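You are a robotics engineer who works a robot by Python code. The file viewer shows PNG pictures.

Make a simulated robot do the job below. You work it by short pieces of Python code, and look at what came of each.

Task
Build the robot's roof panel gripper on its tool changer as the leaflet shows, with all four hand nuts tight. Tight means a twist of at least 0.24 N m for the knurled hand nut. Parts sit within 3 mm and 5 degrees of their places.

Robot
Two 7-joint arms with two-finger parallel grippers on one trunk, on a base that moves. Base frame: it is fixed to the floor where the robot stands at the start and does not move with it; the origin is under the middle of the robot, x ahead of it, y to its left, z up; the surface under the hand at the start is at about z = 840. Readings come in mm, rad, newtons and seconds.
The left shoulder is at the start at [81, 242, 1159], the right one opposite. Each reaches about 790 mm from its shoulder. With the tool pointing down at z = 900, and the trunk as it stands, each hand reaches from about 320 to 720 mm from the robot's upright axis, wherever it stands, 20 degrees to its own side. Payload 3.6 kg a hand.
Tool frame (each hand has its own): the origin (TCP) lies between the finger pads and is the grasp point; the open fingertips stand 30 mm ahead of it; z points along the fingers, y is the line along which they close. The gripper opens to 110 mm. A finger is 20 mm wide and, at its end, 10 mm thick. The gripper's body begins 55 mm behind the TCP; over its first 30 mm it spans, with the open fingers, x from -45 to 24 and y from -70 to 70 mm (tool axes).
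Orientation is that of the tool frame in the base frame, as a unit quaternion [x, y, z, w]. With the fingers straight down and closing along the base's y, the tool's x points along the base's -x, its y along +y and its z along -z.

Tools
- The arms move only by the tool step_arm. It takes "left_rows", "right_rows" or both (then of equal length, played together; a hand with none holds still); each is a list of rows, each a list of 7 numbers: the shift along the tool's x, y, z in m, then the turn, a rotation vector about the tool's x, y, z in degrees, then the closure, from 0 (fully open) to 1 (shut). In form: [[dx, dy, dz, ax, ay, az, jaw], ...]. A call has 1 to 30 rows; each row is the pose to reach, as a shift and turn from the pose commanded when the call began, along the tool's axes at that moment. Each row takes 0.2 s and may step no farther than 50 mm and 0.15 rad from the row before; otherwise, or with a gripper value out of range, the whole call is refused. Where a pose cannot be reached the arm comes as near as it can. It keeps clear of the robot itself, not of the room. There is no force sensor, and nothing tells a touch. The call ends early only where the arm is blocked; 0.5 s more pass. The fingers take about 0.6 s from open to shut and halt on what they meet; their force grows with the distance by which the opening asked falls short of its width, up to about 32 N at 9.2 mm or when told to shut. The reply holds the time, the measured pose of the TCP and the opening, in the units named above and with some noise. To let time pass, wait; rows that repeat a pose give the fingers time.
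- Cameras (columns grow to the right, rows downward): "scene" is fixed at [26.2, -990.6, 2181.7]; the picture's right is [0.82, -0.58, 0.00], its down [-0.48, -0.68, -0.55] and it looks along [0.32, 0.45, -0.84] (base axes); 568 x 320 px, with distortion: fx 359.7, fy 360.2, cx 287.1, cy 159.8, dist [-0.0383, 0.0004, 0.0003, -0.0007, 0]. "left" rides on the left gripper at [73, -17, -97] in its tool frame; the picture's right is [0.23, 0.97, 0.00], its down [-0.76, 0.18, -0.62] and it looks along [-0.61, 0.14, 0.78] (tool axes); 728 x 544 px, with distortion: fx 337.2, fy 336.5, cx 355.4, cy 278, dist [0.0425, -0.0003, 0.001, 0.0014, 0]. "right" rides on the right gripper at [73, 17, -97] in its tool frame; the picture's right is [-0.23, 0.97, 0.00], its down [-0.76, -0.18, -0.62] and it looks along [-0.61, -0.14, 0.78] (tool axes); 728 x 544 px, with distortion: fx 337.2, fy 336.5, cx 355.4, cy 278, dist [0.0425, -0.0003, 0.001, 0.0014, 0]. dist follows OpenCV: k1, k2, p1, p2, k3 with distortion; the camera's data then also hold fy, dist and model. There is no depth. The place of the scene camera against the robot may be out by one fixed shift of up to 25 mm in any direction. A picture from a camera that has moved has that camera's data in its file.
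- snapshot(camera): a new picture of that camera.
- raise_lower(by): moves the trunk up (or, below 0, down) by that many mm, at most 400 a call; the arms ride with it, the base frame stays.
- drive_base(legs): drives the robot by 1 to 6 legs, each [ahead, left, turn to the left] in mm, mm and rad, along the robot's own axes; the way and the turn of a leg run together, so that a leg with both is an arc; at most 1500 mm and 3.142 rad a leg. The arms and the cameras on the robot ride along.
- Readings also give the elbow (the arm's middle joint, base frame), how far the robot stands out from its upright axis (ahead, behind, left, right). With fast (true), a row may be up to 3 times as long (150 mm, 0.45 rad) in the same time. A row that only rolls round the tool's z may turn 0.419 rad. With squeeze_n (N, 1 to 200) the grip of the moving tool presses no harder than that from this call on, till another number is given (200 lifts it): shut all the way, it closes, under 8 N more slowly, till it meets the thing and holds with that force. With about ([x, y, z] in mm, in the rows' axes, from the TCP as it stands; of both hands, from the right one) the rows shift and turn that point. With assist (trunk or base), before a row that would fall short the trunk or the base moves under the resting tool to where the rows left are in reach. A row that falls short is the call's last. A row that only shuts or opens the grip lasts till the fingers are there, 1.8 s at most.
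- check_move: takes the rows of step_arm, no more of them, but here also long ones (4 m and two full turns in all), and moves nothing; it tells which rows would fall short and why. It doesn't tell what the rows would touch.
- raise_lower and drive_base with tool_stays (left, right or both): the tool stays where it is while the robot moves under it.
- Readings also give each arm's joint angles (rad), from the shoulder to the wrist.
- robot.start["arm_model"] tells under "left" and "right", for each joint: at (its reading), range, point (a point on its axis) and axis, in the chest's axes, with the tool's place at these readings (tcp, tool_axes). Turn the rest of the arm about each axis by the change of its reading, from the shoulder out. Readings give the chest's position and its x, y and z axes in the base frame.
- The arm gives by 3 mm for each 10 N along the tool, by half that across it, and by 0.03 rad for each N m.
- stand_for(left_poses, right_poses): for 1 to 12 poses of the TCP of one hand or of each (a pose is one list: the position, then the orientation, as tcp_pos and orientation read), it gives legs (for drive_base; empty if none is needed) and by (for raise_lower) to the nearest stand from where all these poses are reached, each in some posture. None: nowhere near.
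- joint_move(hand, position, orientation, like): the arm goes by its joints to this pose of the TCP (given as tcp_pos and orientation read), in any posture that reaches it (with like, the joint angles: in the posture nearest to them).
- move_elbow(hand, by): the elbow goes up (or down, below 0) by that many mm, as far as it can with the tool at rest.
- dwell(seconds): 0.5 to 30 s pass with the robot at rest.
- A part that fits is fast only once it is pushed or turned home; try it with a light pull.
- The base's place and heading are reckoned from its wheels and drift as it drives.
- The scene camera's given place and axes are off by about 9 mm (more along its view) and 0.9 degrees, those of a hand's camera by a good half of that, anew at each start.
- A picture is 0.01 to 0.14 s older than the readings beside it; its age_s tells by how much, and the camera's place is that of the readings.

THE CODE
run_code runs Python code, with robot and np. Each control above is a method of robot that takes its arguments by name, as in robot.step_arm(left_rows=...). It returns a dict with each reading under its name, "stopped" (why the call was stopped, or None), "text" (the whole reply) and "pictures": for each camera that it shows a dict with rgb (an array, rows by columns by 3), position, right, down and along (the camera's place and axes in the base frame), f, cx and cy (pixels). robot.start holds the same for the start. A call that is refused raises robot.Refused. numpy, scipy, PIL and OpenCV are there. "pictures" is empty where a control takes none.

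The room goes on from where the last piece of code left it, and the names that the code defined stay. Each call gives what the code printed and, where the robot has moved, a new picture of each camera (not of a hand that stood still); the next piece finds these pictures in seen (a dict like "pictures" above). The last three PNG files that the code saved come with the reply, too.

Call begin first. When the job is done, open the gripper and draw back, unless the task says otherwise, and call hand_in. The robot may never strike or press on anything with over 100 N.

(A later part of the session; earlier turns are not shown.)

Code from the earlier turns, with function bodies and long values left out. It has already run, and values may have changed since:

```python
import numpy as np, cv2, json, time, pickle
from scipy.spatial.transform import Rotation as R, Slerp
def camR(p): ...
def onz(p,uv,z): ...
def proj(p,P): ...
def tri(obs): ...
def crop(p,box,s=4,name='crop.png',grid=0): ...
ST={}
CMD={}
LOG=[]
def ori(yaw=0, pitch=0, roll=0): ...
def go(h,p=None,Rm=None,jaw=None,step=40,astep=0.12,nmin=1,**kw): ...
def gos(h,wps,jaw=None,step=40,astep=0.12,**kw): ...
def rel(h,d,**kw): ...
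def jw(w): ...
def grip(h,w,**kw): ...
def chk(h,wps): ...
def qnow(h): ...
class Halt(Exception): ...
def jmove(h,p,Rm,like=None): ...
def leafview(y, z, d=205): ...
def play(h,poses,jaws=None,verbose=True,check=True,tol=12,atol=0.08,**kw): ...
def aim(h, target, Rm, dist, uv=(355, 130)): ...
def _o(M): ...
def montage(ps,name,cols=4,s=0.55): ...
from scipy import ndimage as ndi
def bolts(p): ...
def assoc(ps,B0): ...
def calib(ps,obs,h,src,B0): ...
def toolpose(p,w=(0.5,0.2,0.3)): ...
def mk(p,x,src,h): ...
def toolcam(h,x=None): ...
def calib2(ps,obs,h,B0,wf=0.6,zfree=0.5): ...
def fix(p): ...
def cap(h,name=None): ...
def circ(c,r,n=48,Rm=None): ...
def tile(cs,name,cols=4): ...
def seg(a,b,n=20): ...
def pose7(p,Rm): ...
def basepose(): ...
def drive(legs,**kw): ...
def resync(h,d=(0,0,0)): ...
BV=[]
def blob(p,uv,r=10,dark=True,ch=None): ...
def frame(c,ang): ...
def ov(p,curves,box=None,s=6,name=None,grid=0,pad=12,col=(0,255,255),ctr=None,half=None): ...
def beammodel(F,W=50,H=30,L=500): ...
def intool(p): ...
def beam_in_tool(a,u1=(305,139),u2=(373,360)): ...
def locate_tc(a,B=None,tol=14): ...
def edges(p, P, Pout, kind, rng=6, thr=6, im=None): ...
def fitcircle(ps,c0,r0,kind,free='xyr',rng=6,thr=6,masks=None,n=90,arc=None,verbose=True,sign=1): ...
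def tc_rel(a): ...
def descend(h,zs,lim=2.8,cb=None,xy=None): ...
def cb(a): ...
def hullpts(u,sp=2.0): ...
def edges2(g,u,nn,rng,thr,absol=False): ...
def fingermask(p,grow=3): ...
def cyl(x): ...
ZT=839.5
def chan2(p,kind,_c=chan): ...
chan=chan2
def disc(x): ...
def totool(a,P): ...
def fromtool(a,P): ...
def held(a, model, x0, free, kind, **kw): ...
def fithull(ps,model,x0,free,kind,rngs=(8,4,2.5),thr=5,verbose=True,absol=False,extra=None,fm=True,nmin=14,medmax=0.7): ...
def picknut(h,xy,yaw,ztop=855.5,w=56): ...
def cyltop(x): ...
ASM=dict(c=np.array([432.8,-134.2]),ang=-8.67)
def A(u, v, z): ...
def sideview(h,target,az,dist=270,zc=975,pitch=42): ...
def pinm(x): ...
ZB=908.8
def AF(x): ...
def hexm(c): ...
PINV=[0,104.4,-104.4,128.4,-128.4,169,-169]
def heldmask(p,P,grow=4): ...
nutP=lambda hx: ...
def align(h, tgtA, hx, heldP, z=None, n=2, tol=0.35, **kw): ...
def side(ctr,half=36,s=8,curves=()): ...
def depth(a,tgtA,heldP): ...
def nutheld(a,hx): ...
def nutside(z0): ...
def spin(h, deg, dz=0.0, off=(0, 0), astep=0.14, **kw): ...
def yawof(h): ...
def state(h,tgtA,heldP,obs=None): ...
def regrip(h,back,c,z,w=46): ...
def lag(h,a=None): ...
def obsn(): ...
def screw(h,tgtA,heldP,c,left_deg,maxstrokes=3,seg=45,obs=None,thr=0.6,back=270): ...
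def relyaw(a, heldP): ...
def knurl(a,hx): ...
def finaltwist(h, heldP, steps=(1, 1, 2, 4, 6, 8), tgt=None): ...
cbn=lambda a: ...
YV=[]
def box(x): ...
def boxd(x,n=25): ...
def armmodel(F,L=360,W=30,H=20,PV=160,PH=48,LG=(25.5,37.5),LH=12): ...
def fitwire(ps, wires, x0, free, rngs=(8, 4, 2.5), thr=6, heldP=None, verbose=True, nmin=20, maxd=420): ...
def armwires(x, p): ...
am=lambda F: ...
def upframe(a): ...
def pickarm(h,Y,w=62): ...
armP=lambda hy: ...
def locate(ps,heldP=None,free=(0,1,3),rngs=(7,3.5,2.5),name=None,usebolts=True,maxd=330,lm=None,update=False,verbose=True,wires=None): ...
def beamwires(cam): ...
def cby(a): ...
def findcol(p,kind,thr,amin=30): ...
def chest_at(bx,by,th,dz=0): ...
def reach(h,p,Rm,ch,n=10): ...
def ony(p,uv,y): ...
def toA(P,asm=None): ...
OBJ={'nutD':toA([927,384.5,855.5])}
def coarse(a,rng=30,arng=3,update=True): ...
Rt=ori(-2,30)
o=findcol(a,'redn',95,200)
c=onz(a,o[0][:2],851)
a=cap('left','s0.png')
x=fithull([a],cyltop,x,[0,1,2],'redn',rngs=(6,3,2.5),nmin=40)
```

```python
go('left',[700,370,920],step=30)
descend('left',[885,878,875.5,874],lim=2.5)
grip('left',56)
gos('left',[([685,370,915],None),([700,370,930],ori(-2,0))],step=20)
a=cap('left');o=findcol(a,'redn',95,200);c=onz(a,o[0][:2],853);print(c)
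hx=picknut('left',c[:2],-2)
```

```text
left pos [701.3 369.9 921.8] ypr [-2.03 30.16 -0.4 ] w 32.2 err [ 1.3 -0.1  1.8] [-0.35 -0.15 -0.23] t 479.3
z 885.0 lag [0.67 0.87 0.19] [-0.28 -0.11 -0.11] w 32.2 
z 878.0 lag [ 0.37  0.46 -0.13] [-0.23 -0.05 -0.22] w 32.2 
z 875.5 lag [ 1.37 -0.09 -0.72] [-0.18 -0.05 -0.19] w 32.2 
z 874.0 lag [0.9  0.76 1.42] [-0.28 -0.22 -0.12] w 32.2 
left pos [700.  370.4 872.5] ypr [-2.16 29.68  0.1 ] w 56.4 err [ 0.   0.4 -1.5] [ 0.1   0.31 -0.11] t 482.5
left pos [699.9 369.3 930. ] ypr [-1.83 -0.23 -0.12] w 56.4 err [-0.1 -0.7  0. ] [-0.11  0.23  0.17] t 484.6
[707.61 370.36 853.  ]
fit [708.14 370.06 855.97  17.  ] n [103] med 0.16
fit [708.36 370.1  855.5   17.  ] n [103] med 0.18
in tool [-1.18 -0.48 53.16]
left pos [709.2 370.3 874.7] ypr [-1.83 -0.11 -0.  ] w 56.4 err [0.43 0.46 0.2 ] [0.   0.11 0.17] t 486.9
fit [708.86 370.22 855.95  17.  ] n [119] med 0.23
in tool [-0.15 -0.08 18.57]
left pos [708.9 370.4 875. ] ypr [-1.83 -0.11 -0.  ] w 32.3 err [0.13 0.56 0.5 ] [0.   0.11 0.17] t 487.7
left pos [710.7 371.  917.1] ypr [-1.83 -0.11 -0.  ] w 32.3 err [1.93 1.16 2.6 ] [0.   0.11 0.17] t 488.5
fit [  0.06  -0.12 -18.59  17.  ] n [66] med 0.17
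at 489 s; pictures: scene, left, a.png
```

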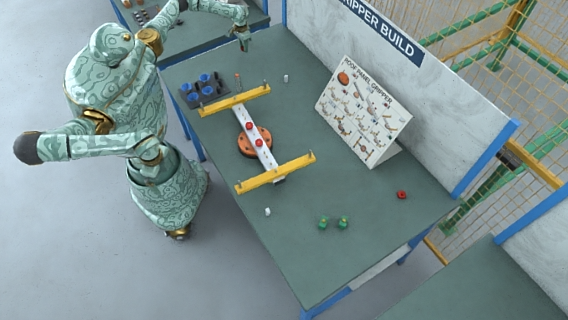

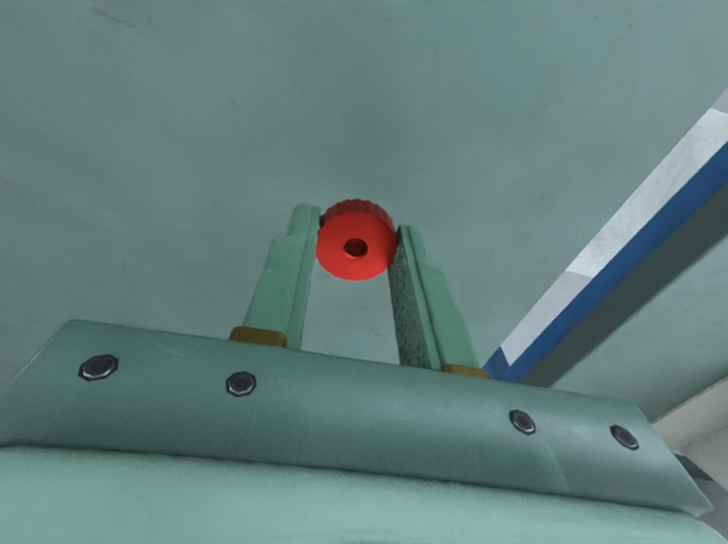

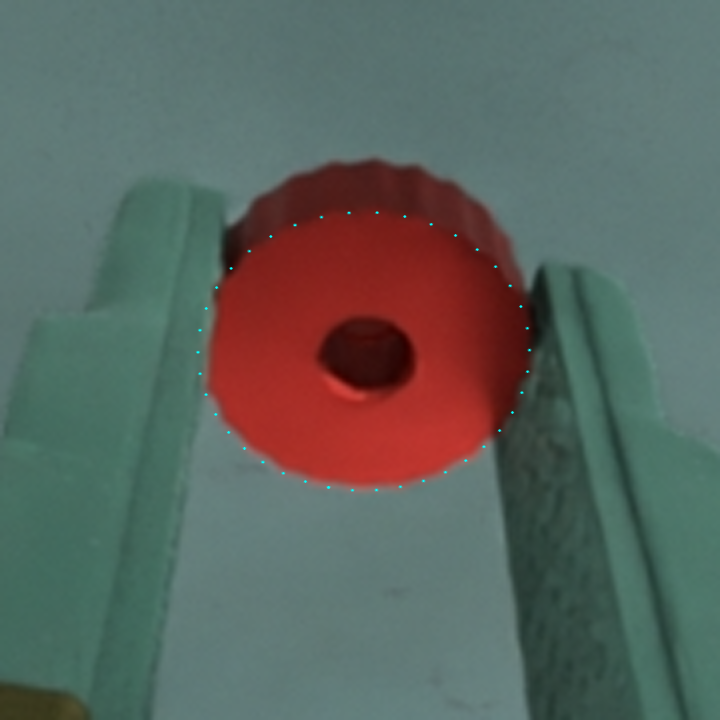

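```python
go('left',[709,370,1040])
tg=[0,221,949]
go('left',A(0,221,1030),ori(ASM['ang']));print(qnow('left'))
p0,R0=CMD['left'];print(chk('left',[(A(0,221,966),R0*R.from_euler('z',k,degrees=True)) for k in(0,60,120,170)]))
a,e=align('left',tg,hx,nutP(hx),z=989,name='a.png',tol=0.5)
def cbn(a): return totool(a,locate(a,nutP(hx),verbose=False)(tg)),depth(a,tg,nutP(hx))[2].round(2)
descend('left',[985,982,979,975,972,970,968.5,967],lim=2.0,cb=cbn)
```

```text
left pos [ 709.   370.4 1042.7] ypr [-1.83 -0.11 -0.  ] w 32.3 err [0.  0.4 2.7] [0.   0.11 0.17] t 489.9
left pos [ 462.1   68.6 1029.8] ypr [-10.67   0.12  -0.1 ] w 32.3 err [-1.19  0.67 -0.2 ] [-0.12 -0.1   0.02] t 492.4
[ 1.8   0.88 -1.45  2.01  2.39 -2.1   2.57]
every row is in reach
locate [ 421.83 -149.09    0.    -10.82] d [-0.47  0.14] [104.4, 128.4, 169] bolts 0 edge pts 112 med 0.3
  target in tool [-0.86 -0.14 80.65] offset [-0.81 -0.02]
  target in tool [ 0.47 -0.87 40.12] offset [ 0.52 -0.75]
  target in tool [ 0.05 -0.1  40.03] offset [0.11 0.02]
z 985.0 lag [-0.05  0.57  0.36] [-0.23  0.06  0.06] w 32.3 (array([-0.84, -0.02, 36.24]), np.float64(35.6))
z 982.0 lag [-0.55  0.39 -0.02] [-0.17  0.09  0.03] w 32.3 (array([-0.  ,  0.21, 32.99]), np.float64(32.29))
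z 979.0 lag [-0.33  0.48  0.31] [-0.23 -0.08  0.09] w 32.3 (array([ 0.05,  0.09, 30.2 ]), np.float64(29.68))
z 975.0 lag [0.07 1.33 0.91] [-0.25 -0.08  0.05] w 32.3 (array([-0.15, -0.07, 26.6 ]), np.float64(25.74))
z 972.0 lag [1.27 1.33 0.58] [-0.2   0.04  0.07] w 32.3 (array([ 0.34, -0.73, 23.39]), np.float64(21.99))
z 970.0 lag [ 0.69  0.7  -0.06] [-0.16 -0.06  0.06] w 32.2 (array([ 0.47, -0.1 , 20.96]), np.float64(20.09))
z 968.5 lag [0.61 0.73 1.44] [-0.26 -0.04  0.07] w 32.0 (array([ 0.66,  0.12, 20.45]), np.float64(20.07))
z 967.0 lag [0.67 1.21 3.66] [-0.26 -0.07  0.09] w 32.0 (array([ 0.68,  0.16, 20.41]), np.float64(20.08))
resting
at 500 s; pictures: scene, left, a.png
```

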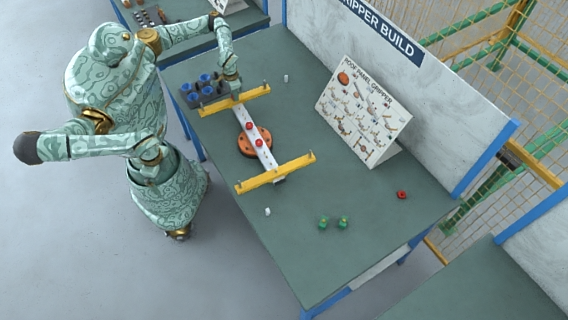

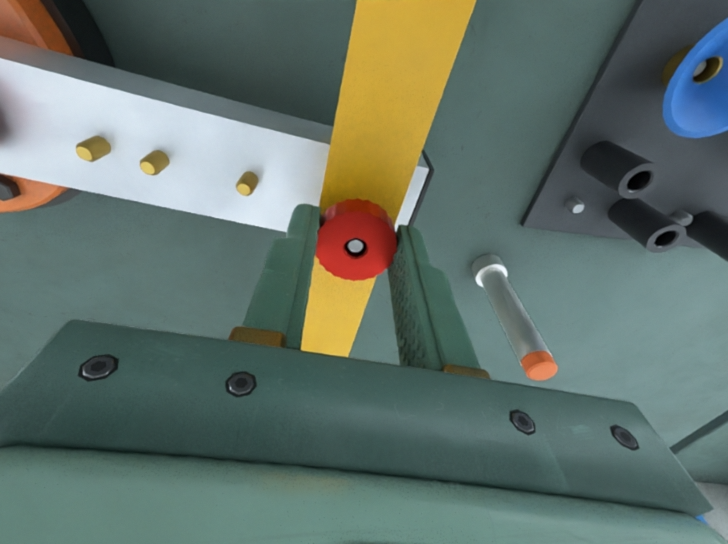

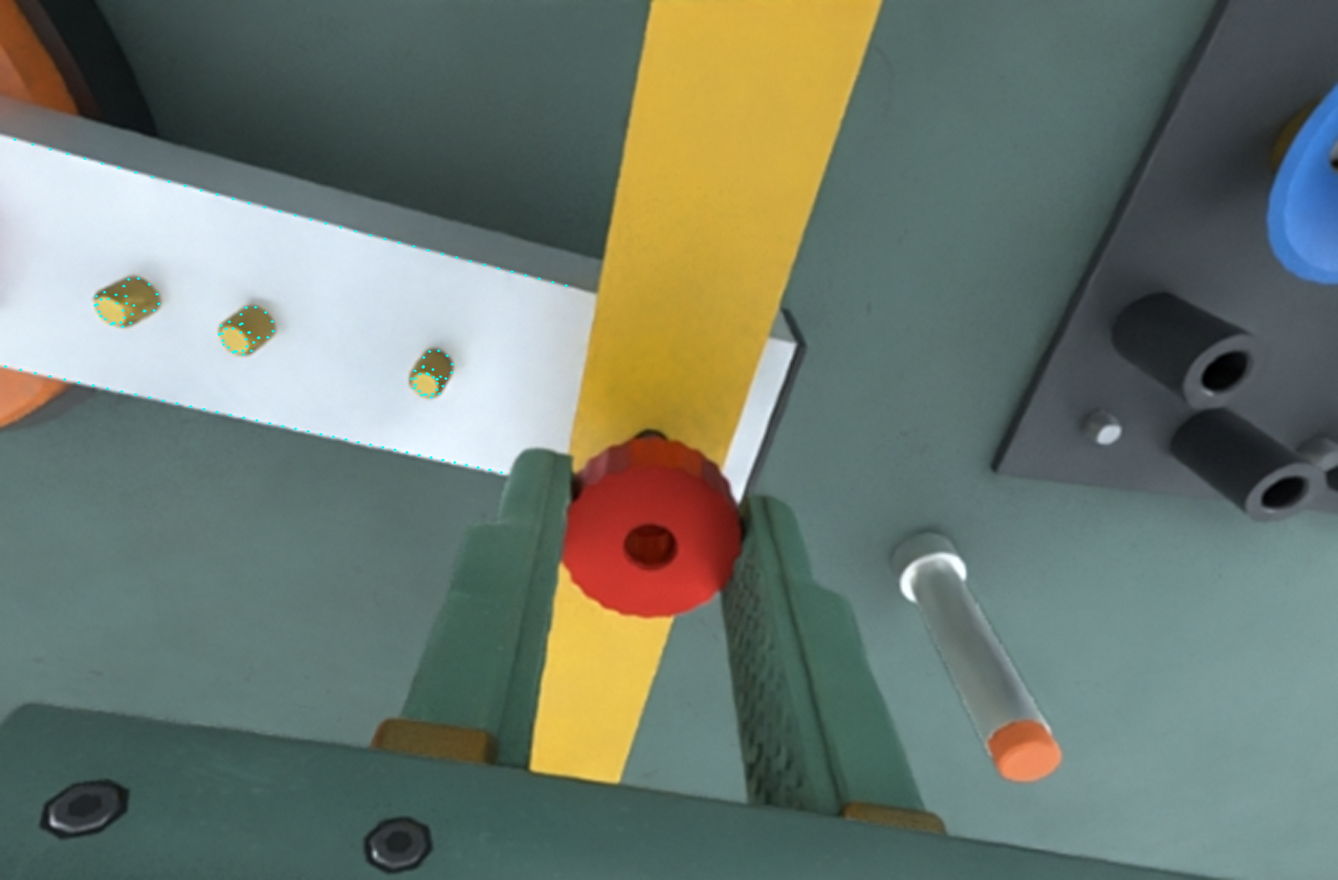

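```python
cS=CMD['left'][0]+[0.4,0.6,0]
go('left',[cS[0],cS[1],968.0],verbose=False)
spin('left',270,-0.95);state('left',tg,nutP(hx));print(qnow('left'))
for k in range(4):
    regrip('left',270,cS,968.3-0.95*k)
    spin('left',270,-0.95,verbose=False);state('left',tg,nutP([0,0,-19]));a=cap('left');print('   nut',held(a,disc,[0,0,-19,17],[0,1,2],'R',verbose=False,medmax=2)[0])
crop(a,(295,190,415,310),5,'a.png');
```

```text
left pos [463.1  68.  969.1] ypr [79.45 -0.01  0.16] w 32.0 err [-0.73  0.28  2.05] [0.02 0.16 0.14] t 507.3
  yaw 79 z 967.0 stud [ 1.12 -0.1  18.15] yawlag img 0.52 read 0.14 lag [-0.76  0.85  2.26] w 32.0 
[ 1.29  0.8  -1.    2.03  2.33 -2.45 -1.95]
  yaw 79 z 967.3 stud [ 0.31 -0.07 17.12] yawlag img 0.22 read -0.01 lag [-0.43 -0.17  0.33] w 32.1 
   nut [-8.95 -1.73 -6.53 17.  ]
  yaw 79 z 966.4 stud [ 0.29 -0.09 15.67] yawlag img 0.48 read 0.18 lag [-1.24  0.03  0.11] w 31.9 
   nut [-9.65 -1.91 -5.16 17.  ]
  yaw 79 z 965.4 stud [ 1.25 -0.07 14.84] yawlag img 0.43 read 0.13 lag [-0.27  1.29 -0.22] w 32.1 
   nut [ -4.89  -0.86 -11.99  17.  ]
  yaw 79 z 964.5 stud [-0.22 -0.08 13.36] yawlag img 0.41 read -0.00 lag [-0.73 -0.54 -0.27] w 31.9 
   nut [-8.35 -1.86 -5.59 17.  ]
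at 560 s; pictures: scene, left, a.png
```

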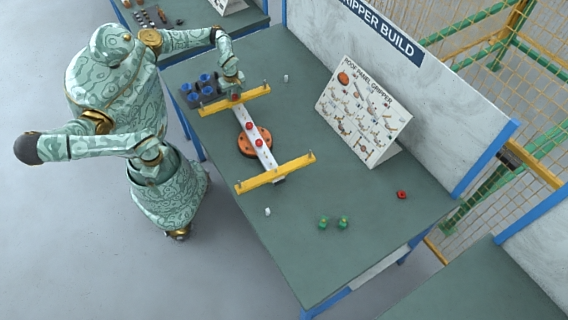

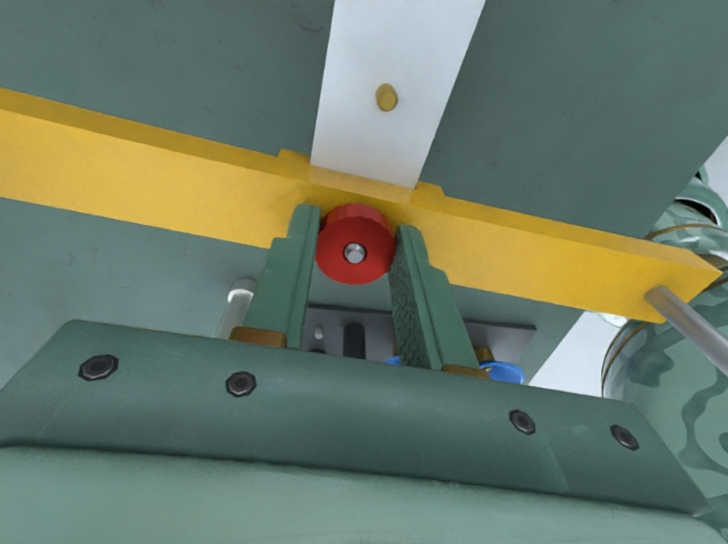

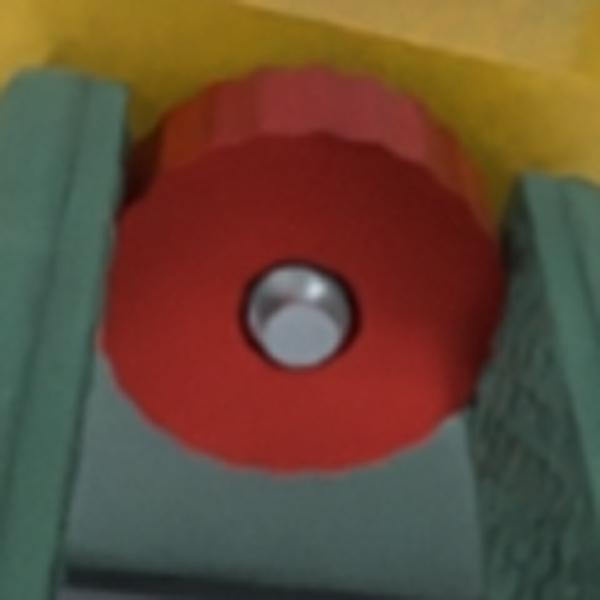

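```python
regrip('left',270,cS,964.4)
for k in range(5):
    spin('left',50,-0.1,verbose=False);state('left',tg,nutP([0,0,-19]))
grip('left',46,verbose=False);spin('left',-250,astep=0.35)
a0,a1=finaltwist('left',nutP([0,0,-18]))
tile([crop(p,(295,190,415,310),6,None) for p in(a0,a1)],'a.png',2)
```

```text
yaw -61 z 964.3 stud [ 1.14  0.47 12.69] yawlag img 0.11 read -0.12 lag [ 0.19  0.02 -0.54] w 31.9 
  yaw -111 z 964.2 stud [ 0.7  -0.16 12.72] yawlag img 0.40 read 0.14 lag [-0.57 -0.32 -0.58] w 31.9 
  yaw -161 z 964.1 stud [ 0.55 -0.65 12.74] yawlag img 0.87 read 0.59 lag [-0.23  0.01 -0.91] w 31.9 
  yaw 149 z 964.0 stud [-0.13 -0.33 13.18] yawlag img 1.24 read 0.84 lag [-0.23 -0.18 -0.64] w 32.3 
  yaw 99 z 963.9 stud [ 0.76 -0.02 12.92] yawlag img 0.26 read -0.04 lag [-0.61  0.26 -0.75] w 32.5 
left pos [463.4  68.  962.9] ypr [-10.44  -0.13   0.22] w 46.5 err [-0.43  0.28 -1.  ] [0.24 0.09 0.25] t 577.7
free turn seen 21.76 of 22
[(1, 0.63, 32.8), (2, 0.58, 33.0), (4, 0.49, 33.0), (8, 0.06, 32.8), (14, 0.03, 32.0), (22, 0.76, 32.0)]
spring-back 0.52 deg = 0.30 Nm
at 584 s; pictures: scene, left, a.png
```

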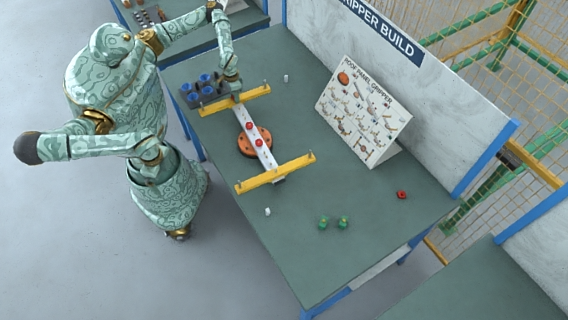

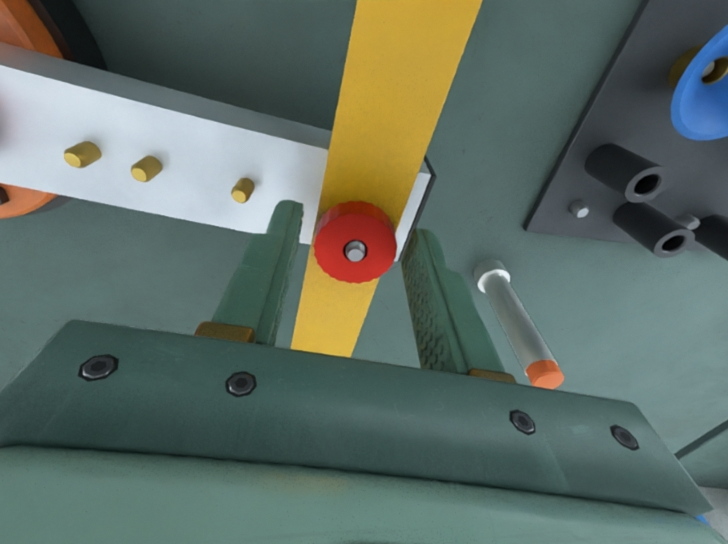

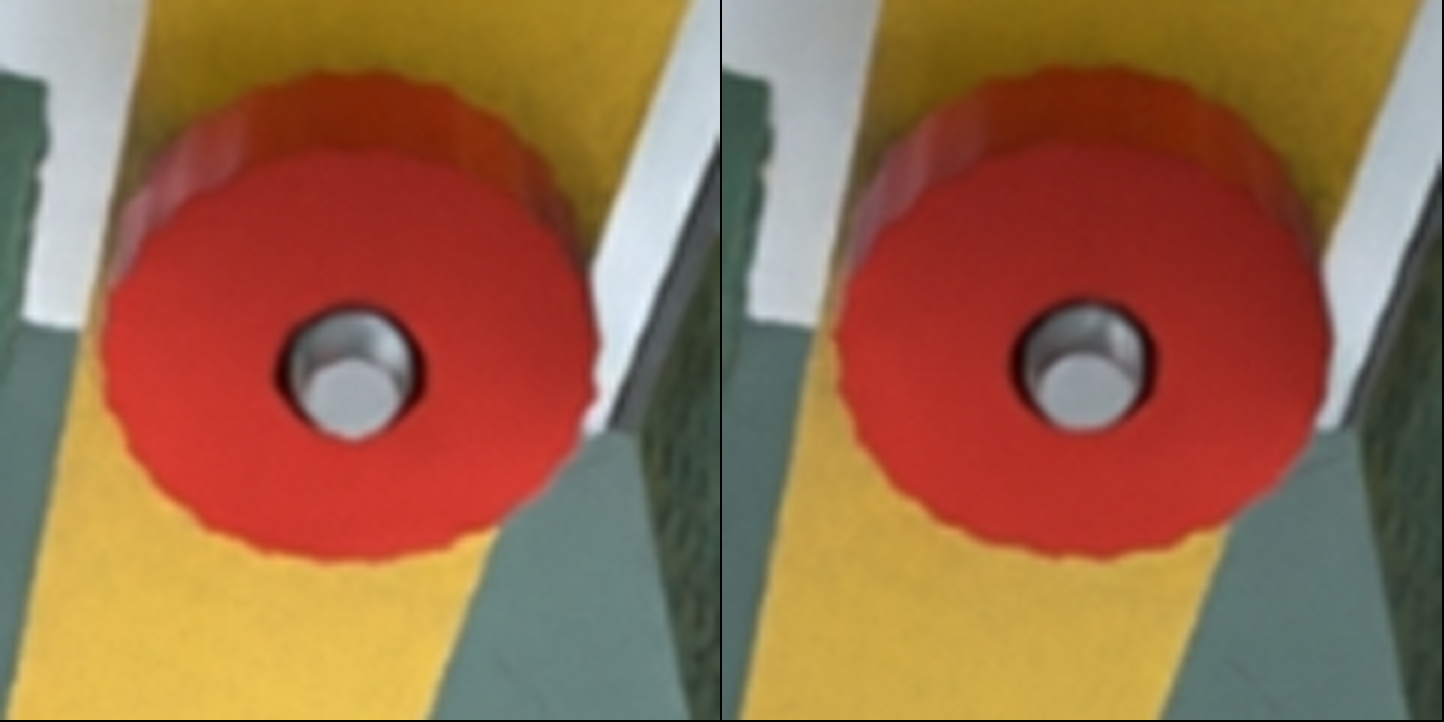

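```python
rel('left',[0,0,130],step=30)
def B(x,y,z): b,Rb=basepose();return Rb.apply([x,y,0])+b+[0,0,z]
def hd(): return np.degrees(ST['robot x, y, heading'][2])
go('left',B(420,250,1110),ori(hd()),jaw=0)
jmove('right',B(400,-330,1130),ori(hd()),[2.0,0.9,-1.7,2.0,2.4,-2.0,1.7])
asm1=dict(c=np.array([433.6,-134.0]),ang=-8.9)
for p in(YV[1],YV[2]):
    print([(np.round(o),onz(p,o[:2],850)) for o in findcol(p,'redn',95)])
print(tri([(YV[1],(299,358.5)),(BV[2],(479,322)),(BV[1],(470,364))]))
```

```text
left pos [ 462.8   67.4 1093.7] ypr [-10.67  -0.21  -0.25] w 46.2 err [-1.03 -0.32 -0.2 ] [-0.21  0.25  0.02] t 585.3
left pos [ 471.8  112.7 1109.2] ypr [-50.82   0.1   -0.21] w 110.2 err [ 0.24  0.2  -0.8 ] [-0.21  0.1   0.06] t 587.1
t: 591.8 None
right pos [   9.2 -237.7 1130.3] ypr [-50.67  -0.25   0.26] w 109.8 err [0.23 0.24 0.3 ] [ 0.36 -0.04  0.21] t 591.8
[ 2.29  1.2  -1.67  2.04  2.81 -2.34  1.74]
[(array([299., 354., 224.]), array([ 778.26, -701.1 ,  850.  ]))]
[(array([311., 383., 126.]), array([ 773.93, -703.06,  850.  ]))]
(array([ 786.  , -703.14,  850.78]), [array([ 0.3, -0.6]), array([-0.7,  2.7]), array([ 1.4, -2.2])])
at 592 s; pictures: scene, right, left
```

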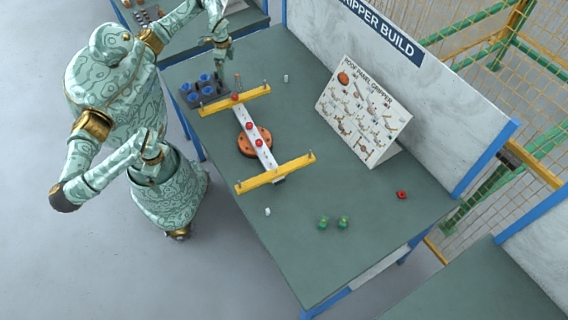

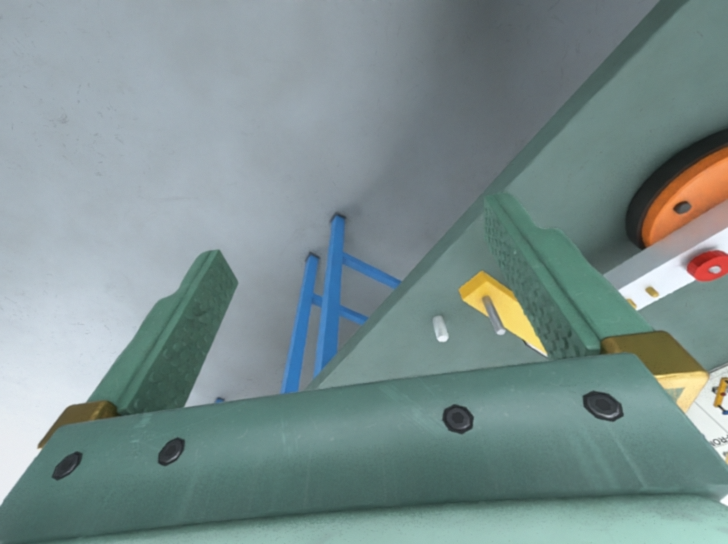

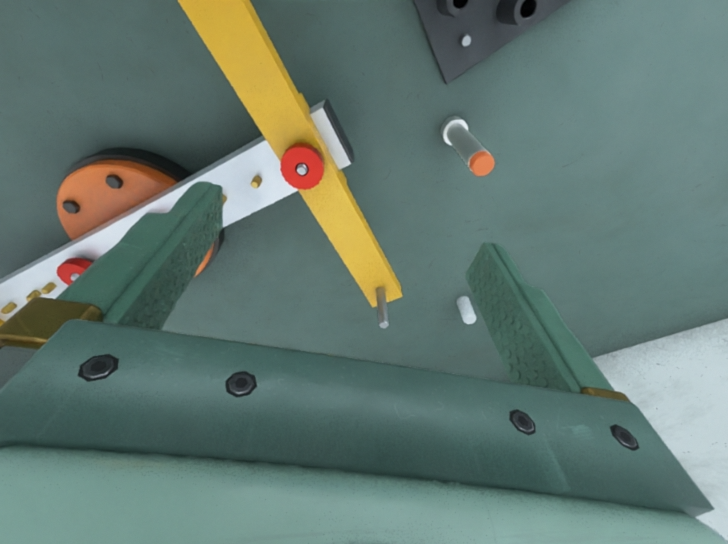

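```python
OBJ['nutC']=toA([782,-702,855.5],asm1);OBJ['g1']=toA([440.5,-614,ZT],asm1);OBJ['g2']=toA([506,-658.5,ZT],asm1)
def W(x,y,z): return A(*toA([x,y,z],asm1))      # start-frame point -> reckoned frame
def Wyaw(a): return a+ASM['ang']-asm1['ang']
def baseW():
    b,_=basepose();u=toA(b);p=R.from_euler('z',asm1['ang'],degrees=True).apply([u[0],u[1],0])[:2]+asm1['c'];return p,hd()-ASM['ang']+asm1['ang']
def goto_base(x,y,th,order='turnfirst'):
    p,h0=baseW();d=np.array([x-p[0],y-p[1],0]);legs=[]
    tr=lambda h:[float(v) for v in R.from_euler('z',-h,degrees=True).apply(d)[:2]]+[0.0]
    turn=[0.0,0.0,float(np.radians(th-h0))]
    if order=='turnfirst': legs=([turn] if abs(th-h0)>1.5 else [])+[tr(th if abs(th-h0)>1.5 else h0)]
    else: legs=[tr(h0)]+([turn] if abs(th-h0)>1.5 else [])
    legs=[l for l in legs if abs(l[2])>0 or np.hypot(l[0],l[1])>4]
    print('legs',np.round(legs,2).tolist());drive(legs);resync('left');resync('right');print('base in start frame',baseW())
print(baseW())
for bx,by,th in((-10,-520,40),(-10,-540,50),(0,-500,45)):
    p=W(bx,by,0);ch=chest_at(p[0],p[1],Wyaw(th));print((bx,by,th),reach('right',W(782,-702,875),ori(0),ch),reach('right',W(782,-702,920),ori(0),ch),reach('right',A(0,-221,965),ori(80),ch))
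goto_base(-15,-480,0)
```

```text
(array([ 10.67, 282.81]), np.float64(-49.08757269326491))
(-10, -520, 40) (0.65, array([ 1.13,  0.61,  0.61,  0.69,  0.56, -2.19,  0.58])) (0.73, array([ 1.55,  0.42,  1.46,  0.76, -0.7 , -1.92,  0.12])) (0.08, array([ 2.07,  0.61, -1.98,  2.07, -1.86,  1.5 , -2.93]))
(-10, -540, 50) (0.85, array([ 1.43,  0.55,  1.57,  0.89, -0.68, -1.85, -0.01])) (0.91, array([ 1.57,  0.54,  1.58,  0.94, -0.81, -1.88, -0.04])) (0.13, array([ 2.05,  0.83, -1.96,  2.18, -1.95,  1.58, -2.87]))
(0, -500, 45) (0.83, array([ 1.43,  0.51,  1.54,  0.87, -0.66, -1.86, -0.03])) (0.89, array([ 1.57,  0.49,  1.56,  0.93, -0.79, -1.89, -0.06])) (0.15, array([ 2.06,  0.8 , -1.96,  2.25, -1.95,  1.56, -2.85]))
legs [[0.0, 0.0, 0.86], [-25.67, -762.81, 0.0]]
['t: 598.7', 'trunk travel left (down, up): [-278.0, 485.0]', 'robot x, y, heading: [-9.8, -494.9, 0.002]', 'stands out: [473.0, 273.0, 550.0, 590.0]'] None
left pos [ 409.9 -247.8 1109.9] ypr [-0.    0.11  0.23] w 110.2 err [ 0.2  -3.74 -0.1 ] [ 0.23 -0.11 -0.11] t 598.7
right pos [ 387.5 -826.7 1129.9] ypr [ 0.11 -0.11  0.23] w 109.8 err [-3.36 -2.6  -0.1 ] [ 0.23  0.11 -0.  ] t 598.7
left pos [ 410.2 -248.1 1110.2] ypr [-0.    0.11  0.23] w 110.2 err [ 0.3 -0.3  0.3] [ 0.23 -0.11 -0.11] t 599.2
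right pos [ 389.2 -826.1 1130.5] ypr [ 0.11 -0.11  0.11] w 109.8 err [1.4 0.2 0.6] [ 0.11  0.11 -0.  ] t 599.6
base in start frame (array([  12.51, -492.71]), np.float64(1.9056710733783504))
at 600 s; pictures: scene, right, left
```

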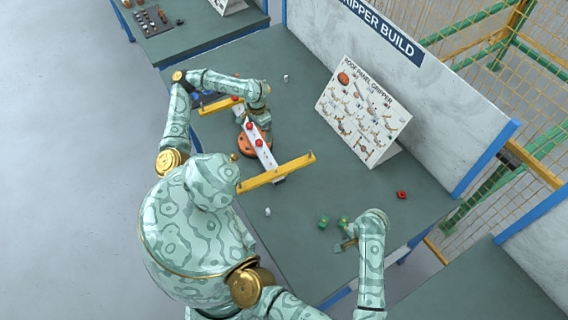

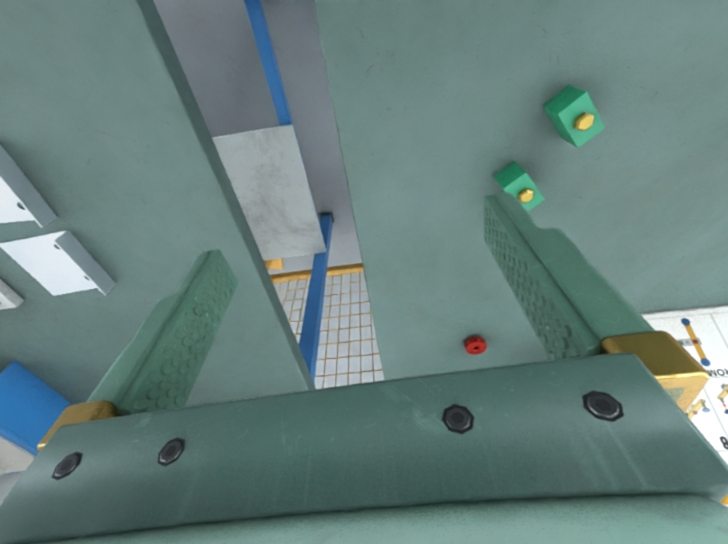

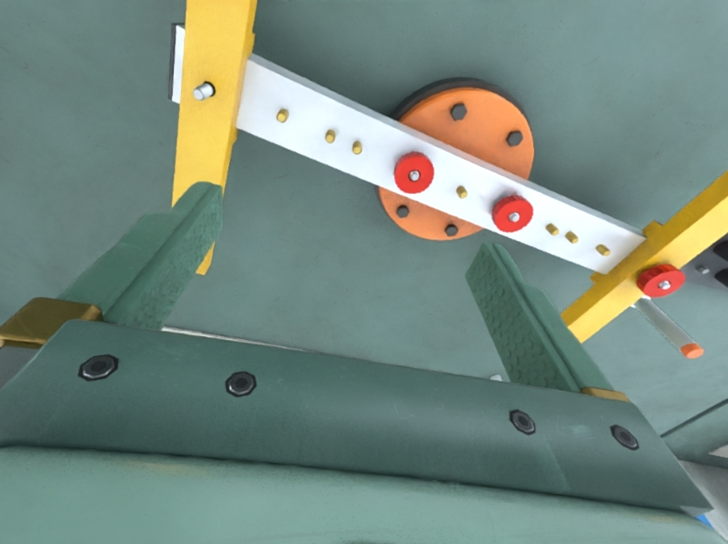

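```python
def reloc(h,name=None,maxd=430):
    a=cap(h);coarse(a);locate(a,update=True,rngs=(6,4,2.5),maxd=maxd,name=name);print('base in start frame',baseW());return a
reloc('left')
goto_base(-10,-510,42,order='movefirst')
go('right',np.r_[A(0,-200,0)[:2],1100],ori(hd()-20))
reloc('right','a.png');
```

```text
coarse 1763.0 [18.77 11.76] 2.0
locate [ 440.33 -138.29    0.     -9.31] d [-0.73 -0.82] [0, 104.4, -104.4, 128.4, -128.4, -169] bolts 2 edge pts 231 med 0.24
base in start frame (array([ -13.99, -493.5 ]), np.float64(0.5213298200040128))
legs [[3.84, -16.54, 0.0], [0.0, 0.0, 0.72]]
['t: 602.4', 'trunk travel left (down, up): [-278.0, 485.0]', 'robot x, y, heading: [-3.0, -514.9, 0.765]', 'stands out: [473.0, 319.0, 550.0, 591.0]'] None
left pos [ 127.8  -45.4 1110.5] ypr [43.58  0.04  0.11] w 110.2 err [-1.98  1.07  0.6 ] [ 0.11  0.04 -0.25] t 602.4
right pos [ 510.6 -478.7 1130. ] ypr [43.69 -0.06  0.15] w 109.8 err [-3.01  1.16  0.1 ] [ 0.06  0.15 -0.14] t 602.4
left pos [ 128.2  -45.4 1111.4] ypr [43.58  0.04  0.11] w 110.2 err [0.4 0.  0.9] [ 0.11  0.04 -0.25] t 603.6
right pos [ 508.6 -479.1 1128.7] ypr [43.69 -0.06  0.15] w 109.8 err [-1.7 -0.1 -1.4] [ 0.06  0.15 -0.14] t 604.8
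base in start frame (array([  -7.05, -513.75]), np.float64(44.123418029459664))
right pos [ 407.6 -336.4 1099. ] ypr [23.65 -0.29 -0.29] w 109.8 err [-0.39 -0.74 -1.  ] [-0.38  0.15 -0.06] t 606.2
coarse 1812.0 [-10.77  16.58] 2.0
locate [ 428.68 -123.25    0.     -7.54] d [-0.88 -1.55] [0, -104.4, -128.4, -169] bolts 2 edge pts 149 med 0.28
base in start frame (array([  -7.26, -515.19]), np.float64(42.356191193418844))
at 606 s; pictures: scene, right, left, a.png
```

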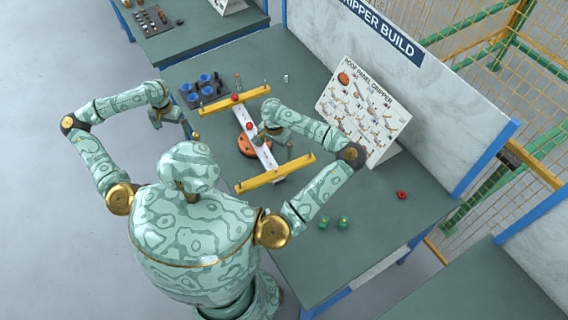

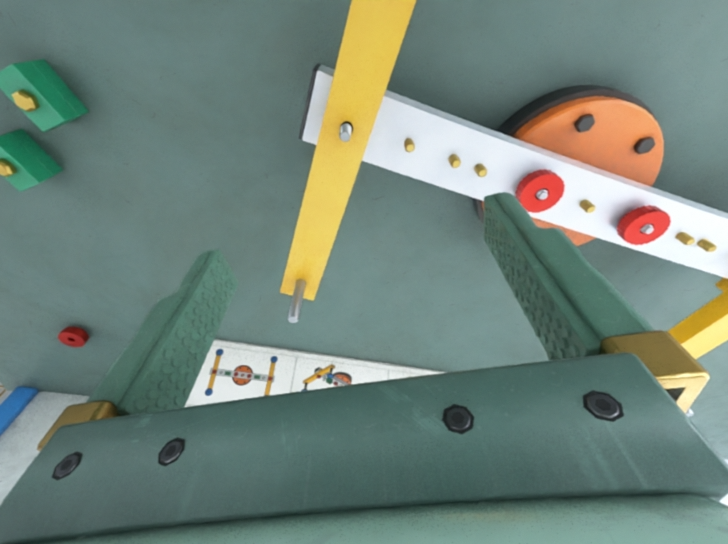

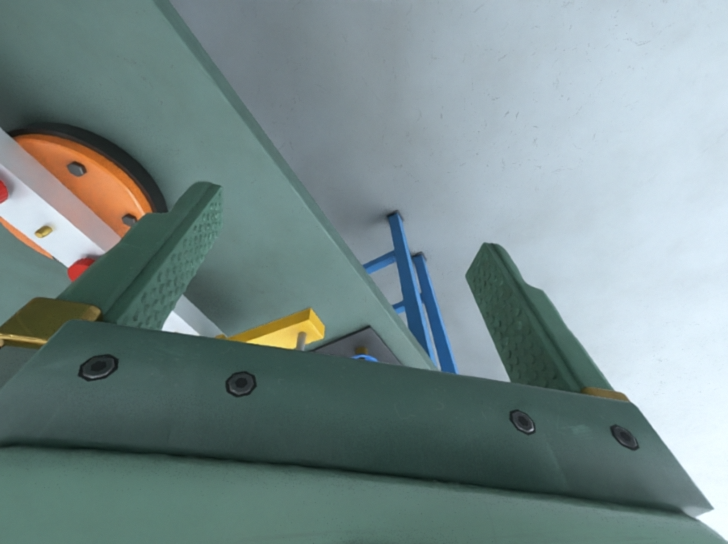

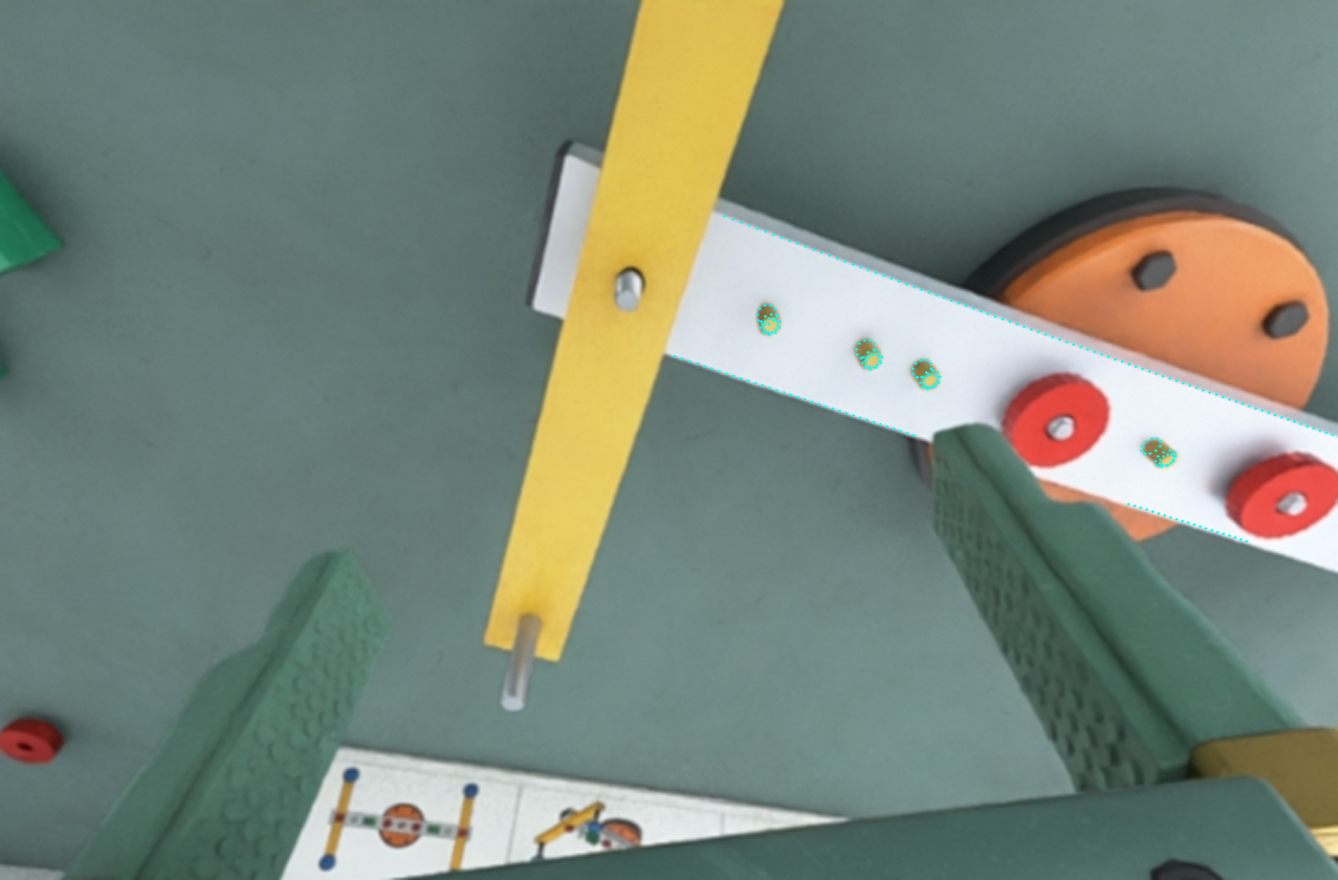

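```python
c=A(*OBJ['nutC']);print(c)
gos('right',[([560,-640,1040],ori(10)),([c[0]-15,c[1],950],ori(0))]);print(qnow('right'),ST['right_elbow'])
a=cap('right');o=findcol(a,'redn',95,200);c=onz(a,o[0][:2],853);print(o,c)
hx=picknut('right',c[:2],0)
```

```text
[ 790.47 -682.82  855.5 ]
right pos [ 777.5 -683.9  949.6] ypr [-0.11 -0.11 -0.23] w 109.8 err [ 2.03 -1.08 -0.4 ] [-0.23  0.11 -0.11] t 610.4
[ 1.94  1.28 -2.    0.95  2.27 -1.71  0.92] [501.4, -769.6, 1176.3]
[(np.float64(350.8628597122302), np.float64(203.74190647482015), 2224)] [ 790.41 -686.81  853.  ]
fit [ 791.48 -687.25  855.09   17.  ] n [104] med 0.22
fit [ 791.27 -687.2   855.5    17.  ] n [104] med 0.25
in tool [-0.22 -0.35 52.28]
right pos [ 791.5 -686.5  873.3] ypr [-0.   -0.11 -0.23] w 56.0 err [ 0.87  0.96 -1.2 ] [-0.23  0.11  0.  ] t 613.4
fit [ 792.1  -687.98  856.     17.  ] n [113] med 0.23
in tool [-1.33 -0.77 18.23]
right pos [ 791.4 -686.9  873.4] ypr [-0.   -0.11 -0.23] w 32.6 err [ 0.77  0.56 -1.1 ] [-0.23  0.11  0.  ] t 614.5
right pos [ 791.3 -687.5  913.1] ypr [-0.   -0.11 -0.23] w 32.6 err [ 0.67 -0.04 -1.4 ] [-0.23  0.11  0.  ] t 615.4
fit [  0.62   0.24 -15.97  17.  ] n [52] med 0.15
at 615 s; pictures: scene, right, a.png
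```

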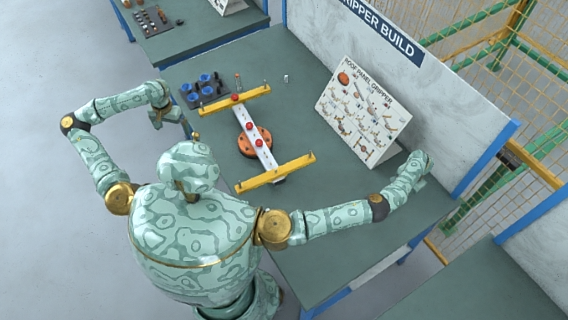

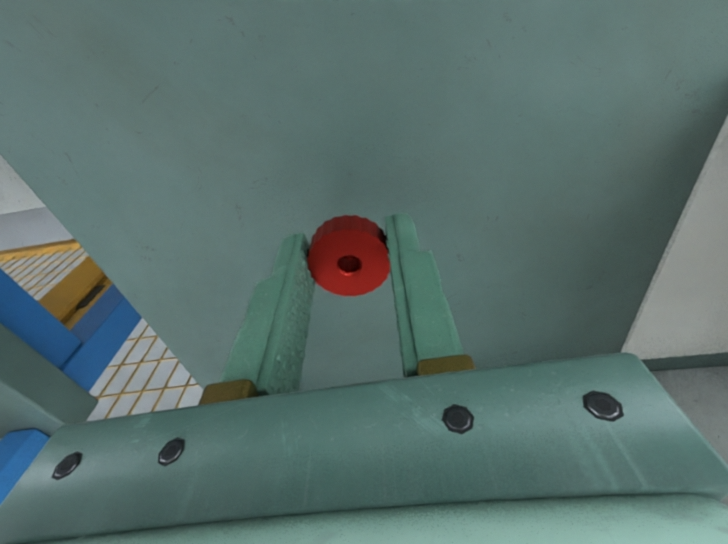

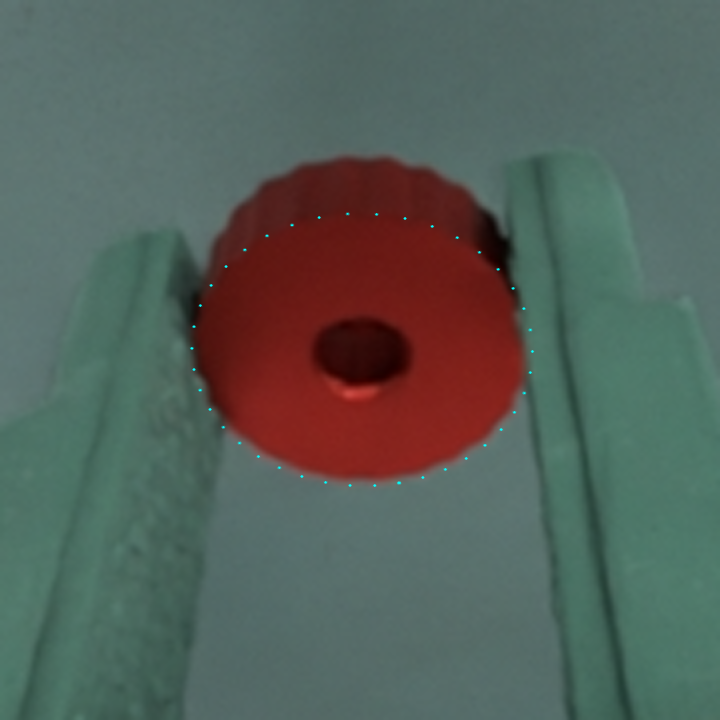

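```python
a=cap('right');x,q=held(a,cyltop,[1.3,0,-18.2,17,10.8],[0,1,2],'redn',rngs=(5,3));x2,q=held(a,cyltop,[1.3,0,-18.2,17,10.8],[0,1],'redn',rngs=(5,3))
hx=np.r_[(x[:3]+x2[:3])/2,17]
gos('right',[([760,-684,960],None),([560,-600,1040],ori(30)),(A(0,-221,1030),ori(ASM['ang']+90))]);print(qnow('right'),ST['right_elbow']);print([l for l in LOG[-1].split('\n') if 'allow' in l])
```

```text
fit [  2.55  -0.32 -19.2   17.    10.8 ] n [76] med 0.16
fit [  1.9   -0.14 -18.2   17.    10.8 ] n [75] med 0.36
right pos [ 401.1 -342.2 1029.2] ypr [82.46 -0.01  0.16] w 32.6 err [ 1.41  0.14 -0.8 ] [ 0.01  0.16 -0.  ] t 619.2
[ 2.02  0.74 -1.72  2.11  2.34 -1.81  1.24] [521.9, -605.4, 1232.8]
["right joints allow a turn about the tool's z of: [2.443, -4.887]"]
at 619 s; pictures: scene, right
```

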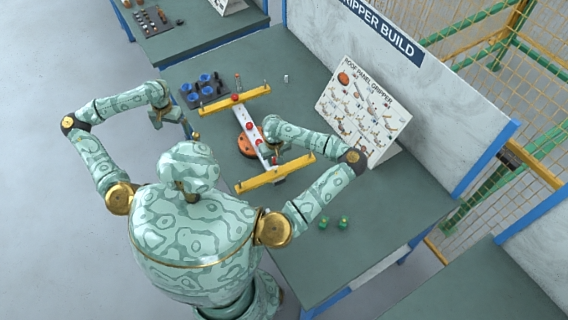

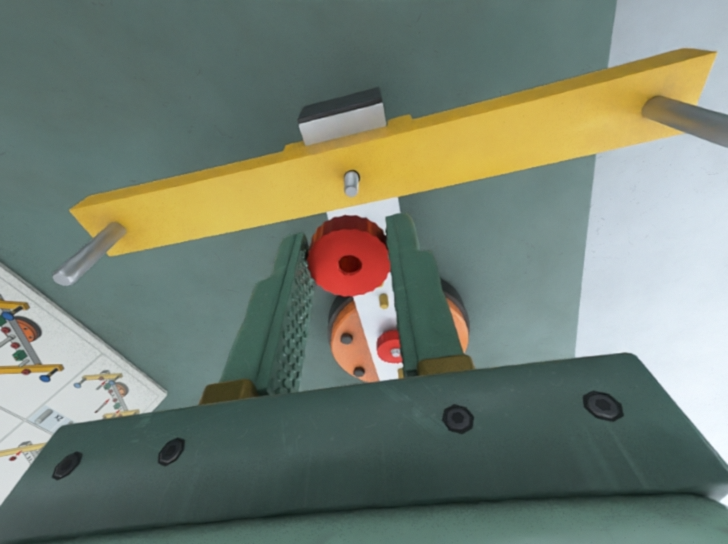

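```python
a=cap('right');hx,q=held(a,disc,hx,[0,1,2],'R')
tg=[0,-221,949]
go('right',A(0,-221,1020),ori(ASM['ang']+180))
a,e=align('right',tg,hx,nutP(hx),z=988,tol=0.5)
descend('right',[984,981,978,974,971,969,967.5,966,964.5],lim=2.0,cb=cbn)
```

```text
fit [  1.1    0.47 -16.67  17.  ] n [66] med 0.47
right pos [ 399.  -342.5 1020.8] ypr [172.32  -0.13   0.22] w 32.6 err [-0.69 -0.16  0.8 ] [-0.24 -0.1  -0.14] t 622.9
locate [ 428.11 -125.13    0.     -7.39] d [-0.57 -1.87] [0, -104.4, -128.4, -169] bolts 0 edge pts 126 med 0.24
  target in tool [ 0.9   2.19 71.27] offset [2.   1.72]
  target in tool [-0.99 -0.21 39.61] offset [ 0.11 -0.68]
  target in tool [-0.99 -0.46 39.55] offset [ 0.11 -0.94]
z 984.0 lag [-0.8   2.13  1.01] [-0.26  0.07 -0.19] w 32.6 (array([-0.59,  1.62, 35.67]), np.float64(34.97))
z 981.0 lag [-1.07  0.4   0.65] [-0.29  0.04 -0.22] w 32.6 (array([-0.34,  0.8 , 32.43]), np.float64(31.63))
z 978.0 lag [-0.69  1.4   0.43] [-0.32  0.05 -0.21] w 32.6 (array([-0.94,  0.98, 29.29]), np.float64(28.52))
z 974.0 lag [-0.96  1.03  0.93] [-0.18 -0.05 -0.15] w 32.6 (array([-0.72,  0.46, 25.61]), np.float64(24.79))
z 971.0 lag [-1.29  1.1   0.93] [-0.19 -0.06 -0.15] w 32.6 (array([-0.93,  1.16, 22.62]), np.float64(22.32))
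z 969.0 lag [-0.69 -0.08  0.69] [-0.11 -0.06 -0.25] w 32.6 (array([-1.16, -0.37, 20.46]), np.float64(19.3))
z 967.5 lag [-0.45  0.69  0.28] [ 0.08 -0.11 -0.21] w 32.9 (array([-0.65,  0.57, 18.68]), np.float64(18.79))
z 966.0 lag [-0.45  0.69  1.73] [ 0.08 -0.11 -0.21] w 32.6 (array([-0.47,  1.01, 18.14]), np.float64(18.82))
z 964.5 lag [-0.44  0.69  3.22] [ 0.09 -0.   -0.15] w 32.6 (array([-0.32,  1.41, 17.63]), np.float64(18.78))
resting
at 629 s; pictures: scene, right
```

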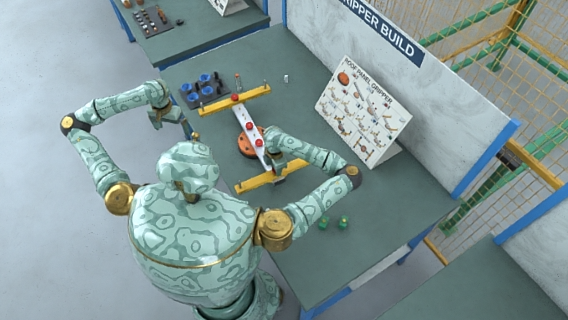

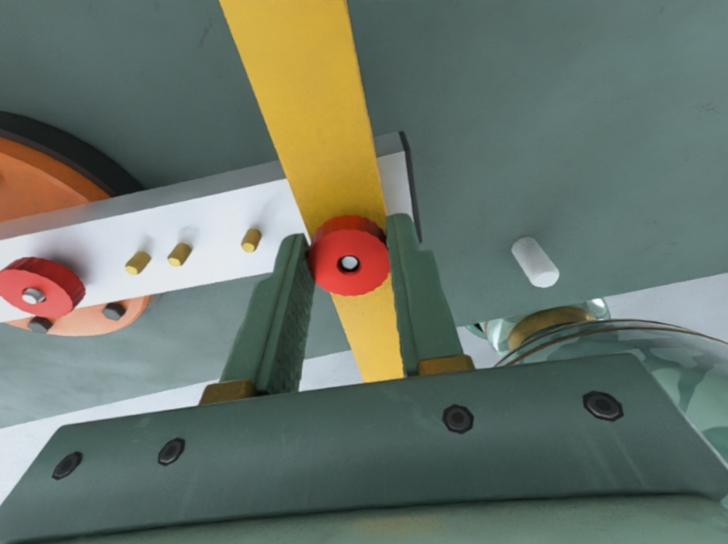

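```python
cS=CMD['right'][0]+CMD['right'][1].apply([-1.0,0,0])+[-0.3,0.4,0]
go('right',np.r_[CMD['right'][0][:2],966.0],verbose=False)
spin('right',180,-0.6,(-1.0,0));state('right',tg,nutP(hx));print(qnow('right'))
for k in range(4):
    regrip('right',270,cS,968.3-0.95*k)
    spin('right',270,-0.95,verbose=False);state('right',tg,nutP([0,0,-19]))
a=cap('right');crop(a,(290,195,410,315),5,'a.png');
```

```text
right pos [ 398.4 -343.5  966.9] ypr [-7.   -0.11 -0.12] w 32.6 err [-1.27 -0.12  1.5 ] [-0.11  0.12  0.54] t 635.3
  yaw -8 z 965.4 stud [-0.57 -0.01 17.7 ] yawlag img 0.45 read 0.47 lag [-1.63 -0.58  1.6 ] w 32.6 
[ 2.    0.71 -1.92  2.13  2.13 -1.58  2.72]
  yaw -8 z 967.3 stud [-0.38 -0.02 17.95] yawlag img -0.04 read -0.18 lag [-1.66 -0.66  0.91] w 32.9 
  yaw -8 z 966.4 stud [ 0.53 -0.12 17.15] yawlag img -0.00 read -0.23 lag [-0.8  -1.44  0.34] w 32.8 
  yaw -8 z 965.4 stud [ 0.06 -0.06 15.7 ] yawlag img -0.04 read -0.15 lag [-1.42 -0.59 -0.89] w 32.8 
  yaw -8 z 964.5 stud [ 0.7   0.02 14.88] yawlag img 0.06 read -0.22 lag [-0.47 -0.59  0.42] w 32.9
at 687 s; pictures: scene, right, a.png
```

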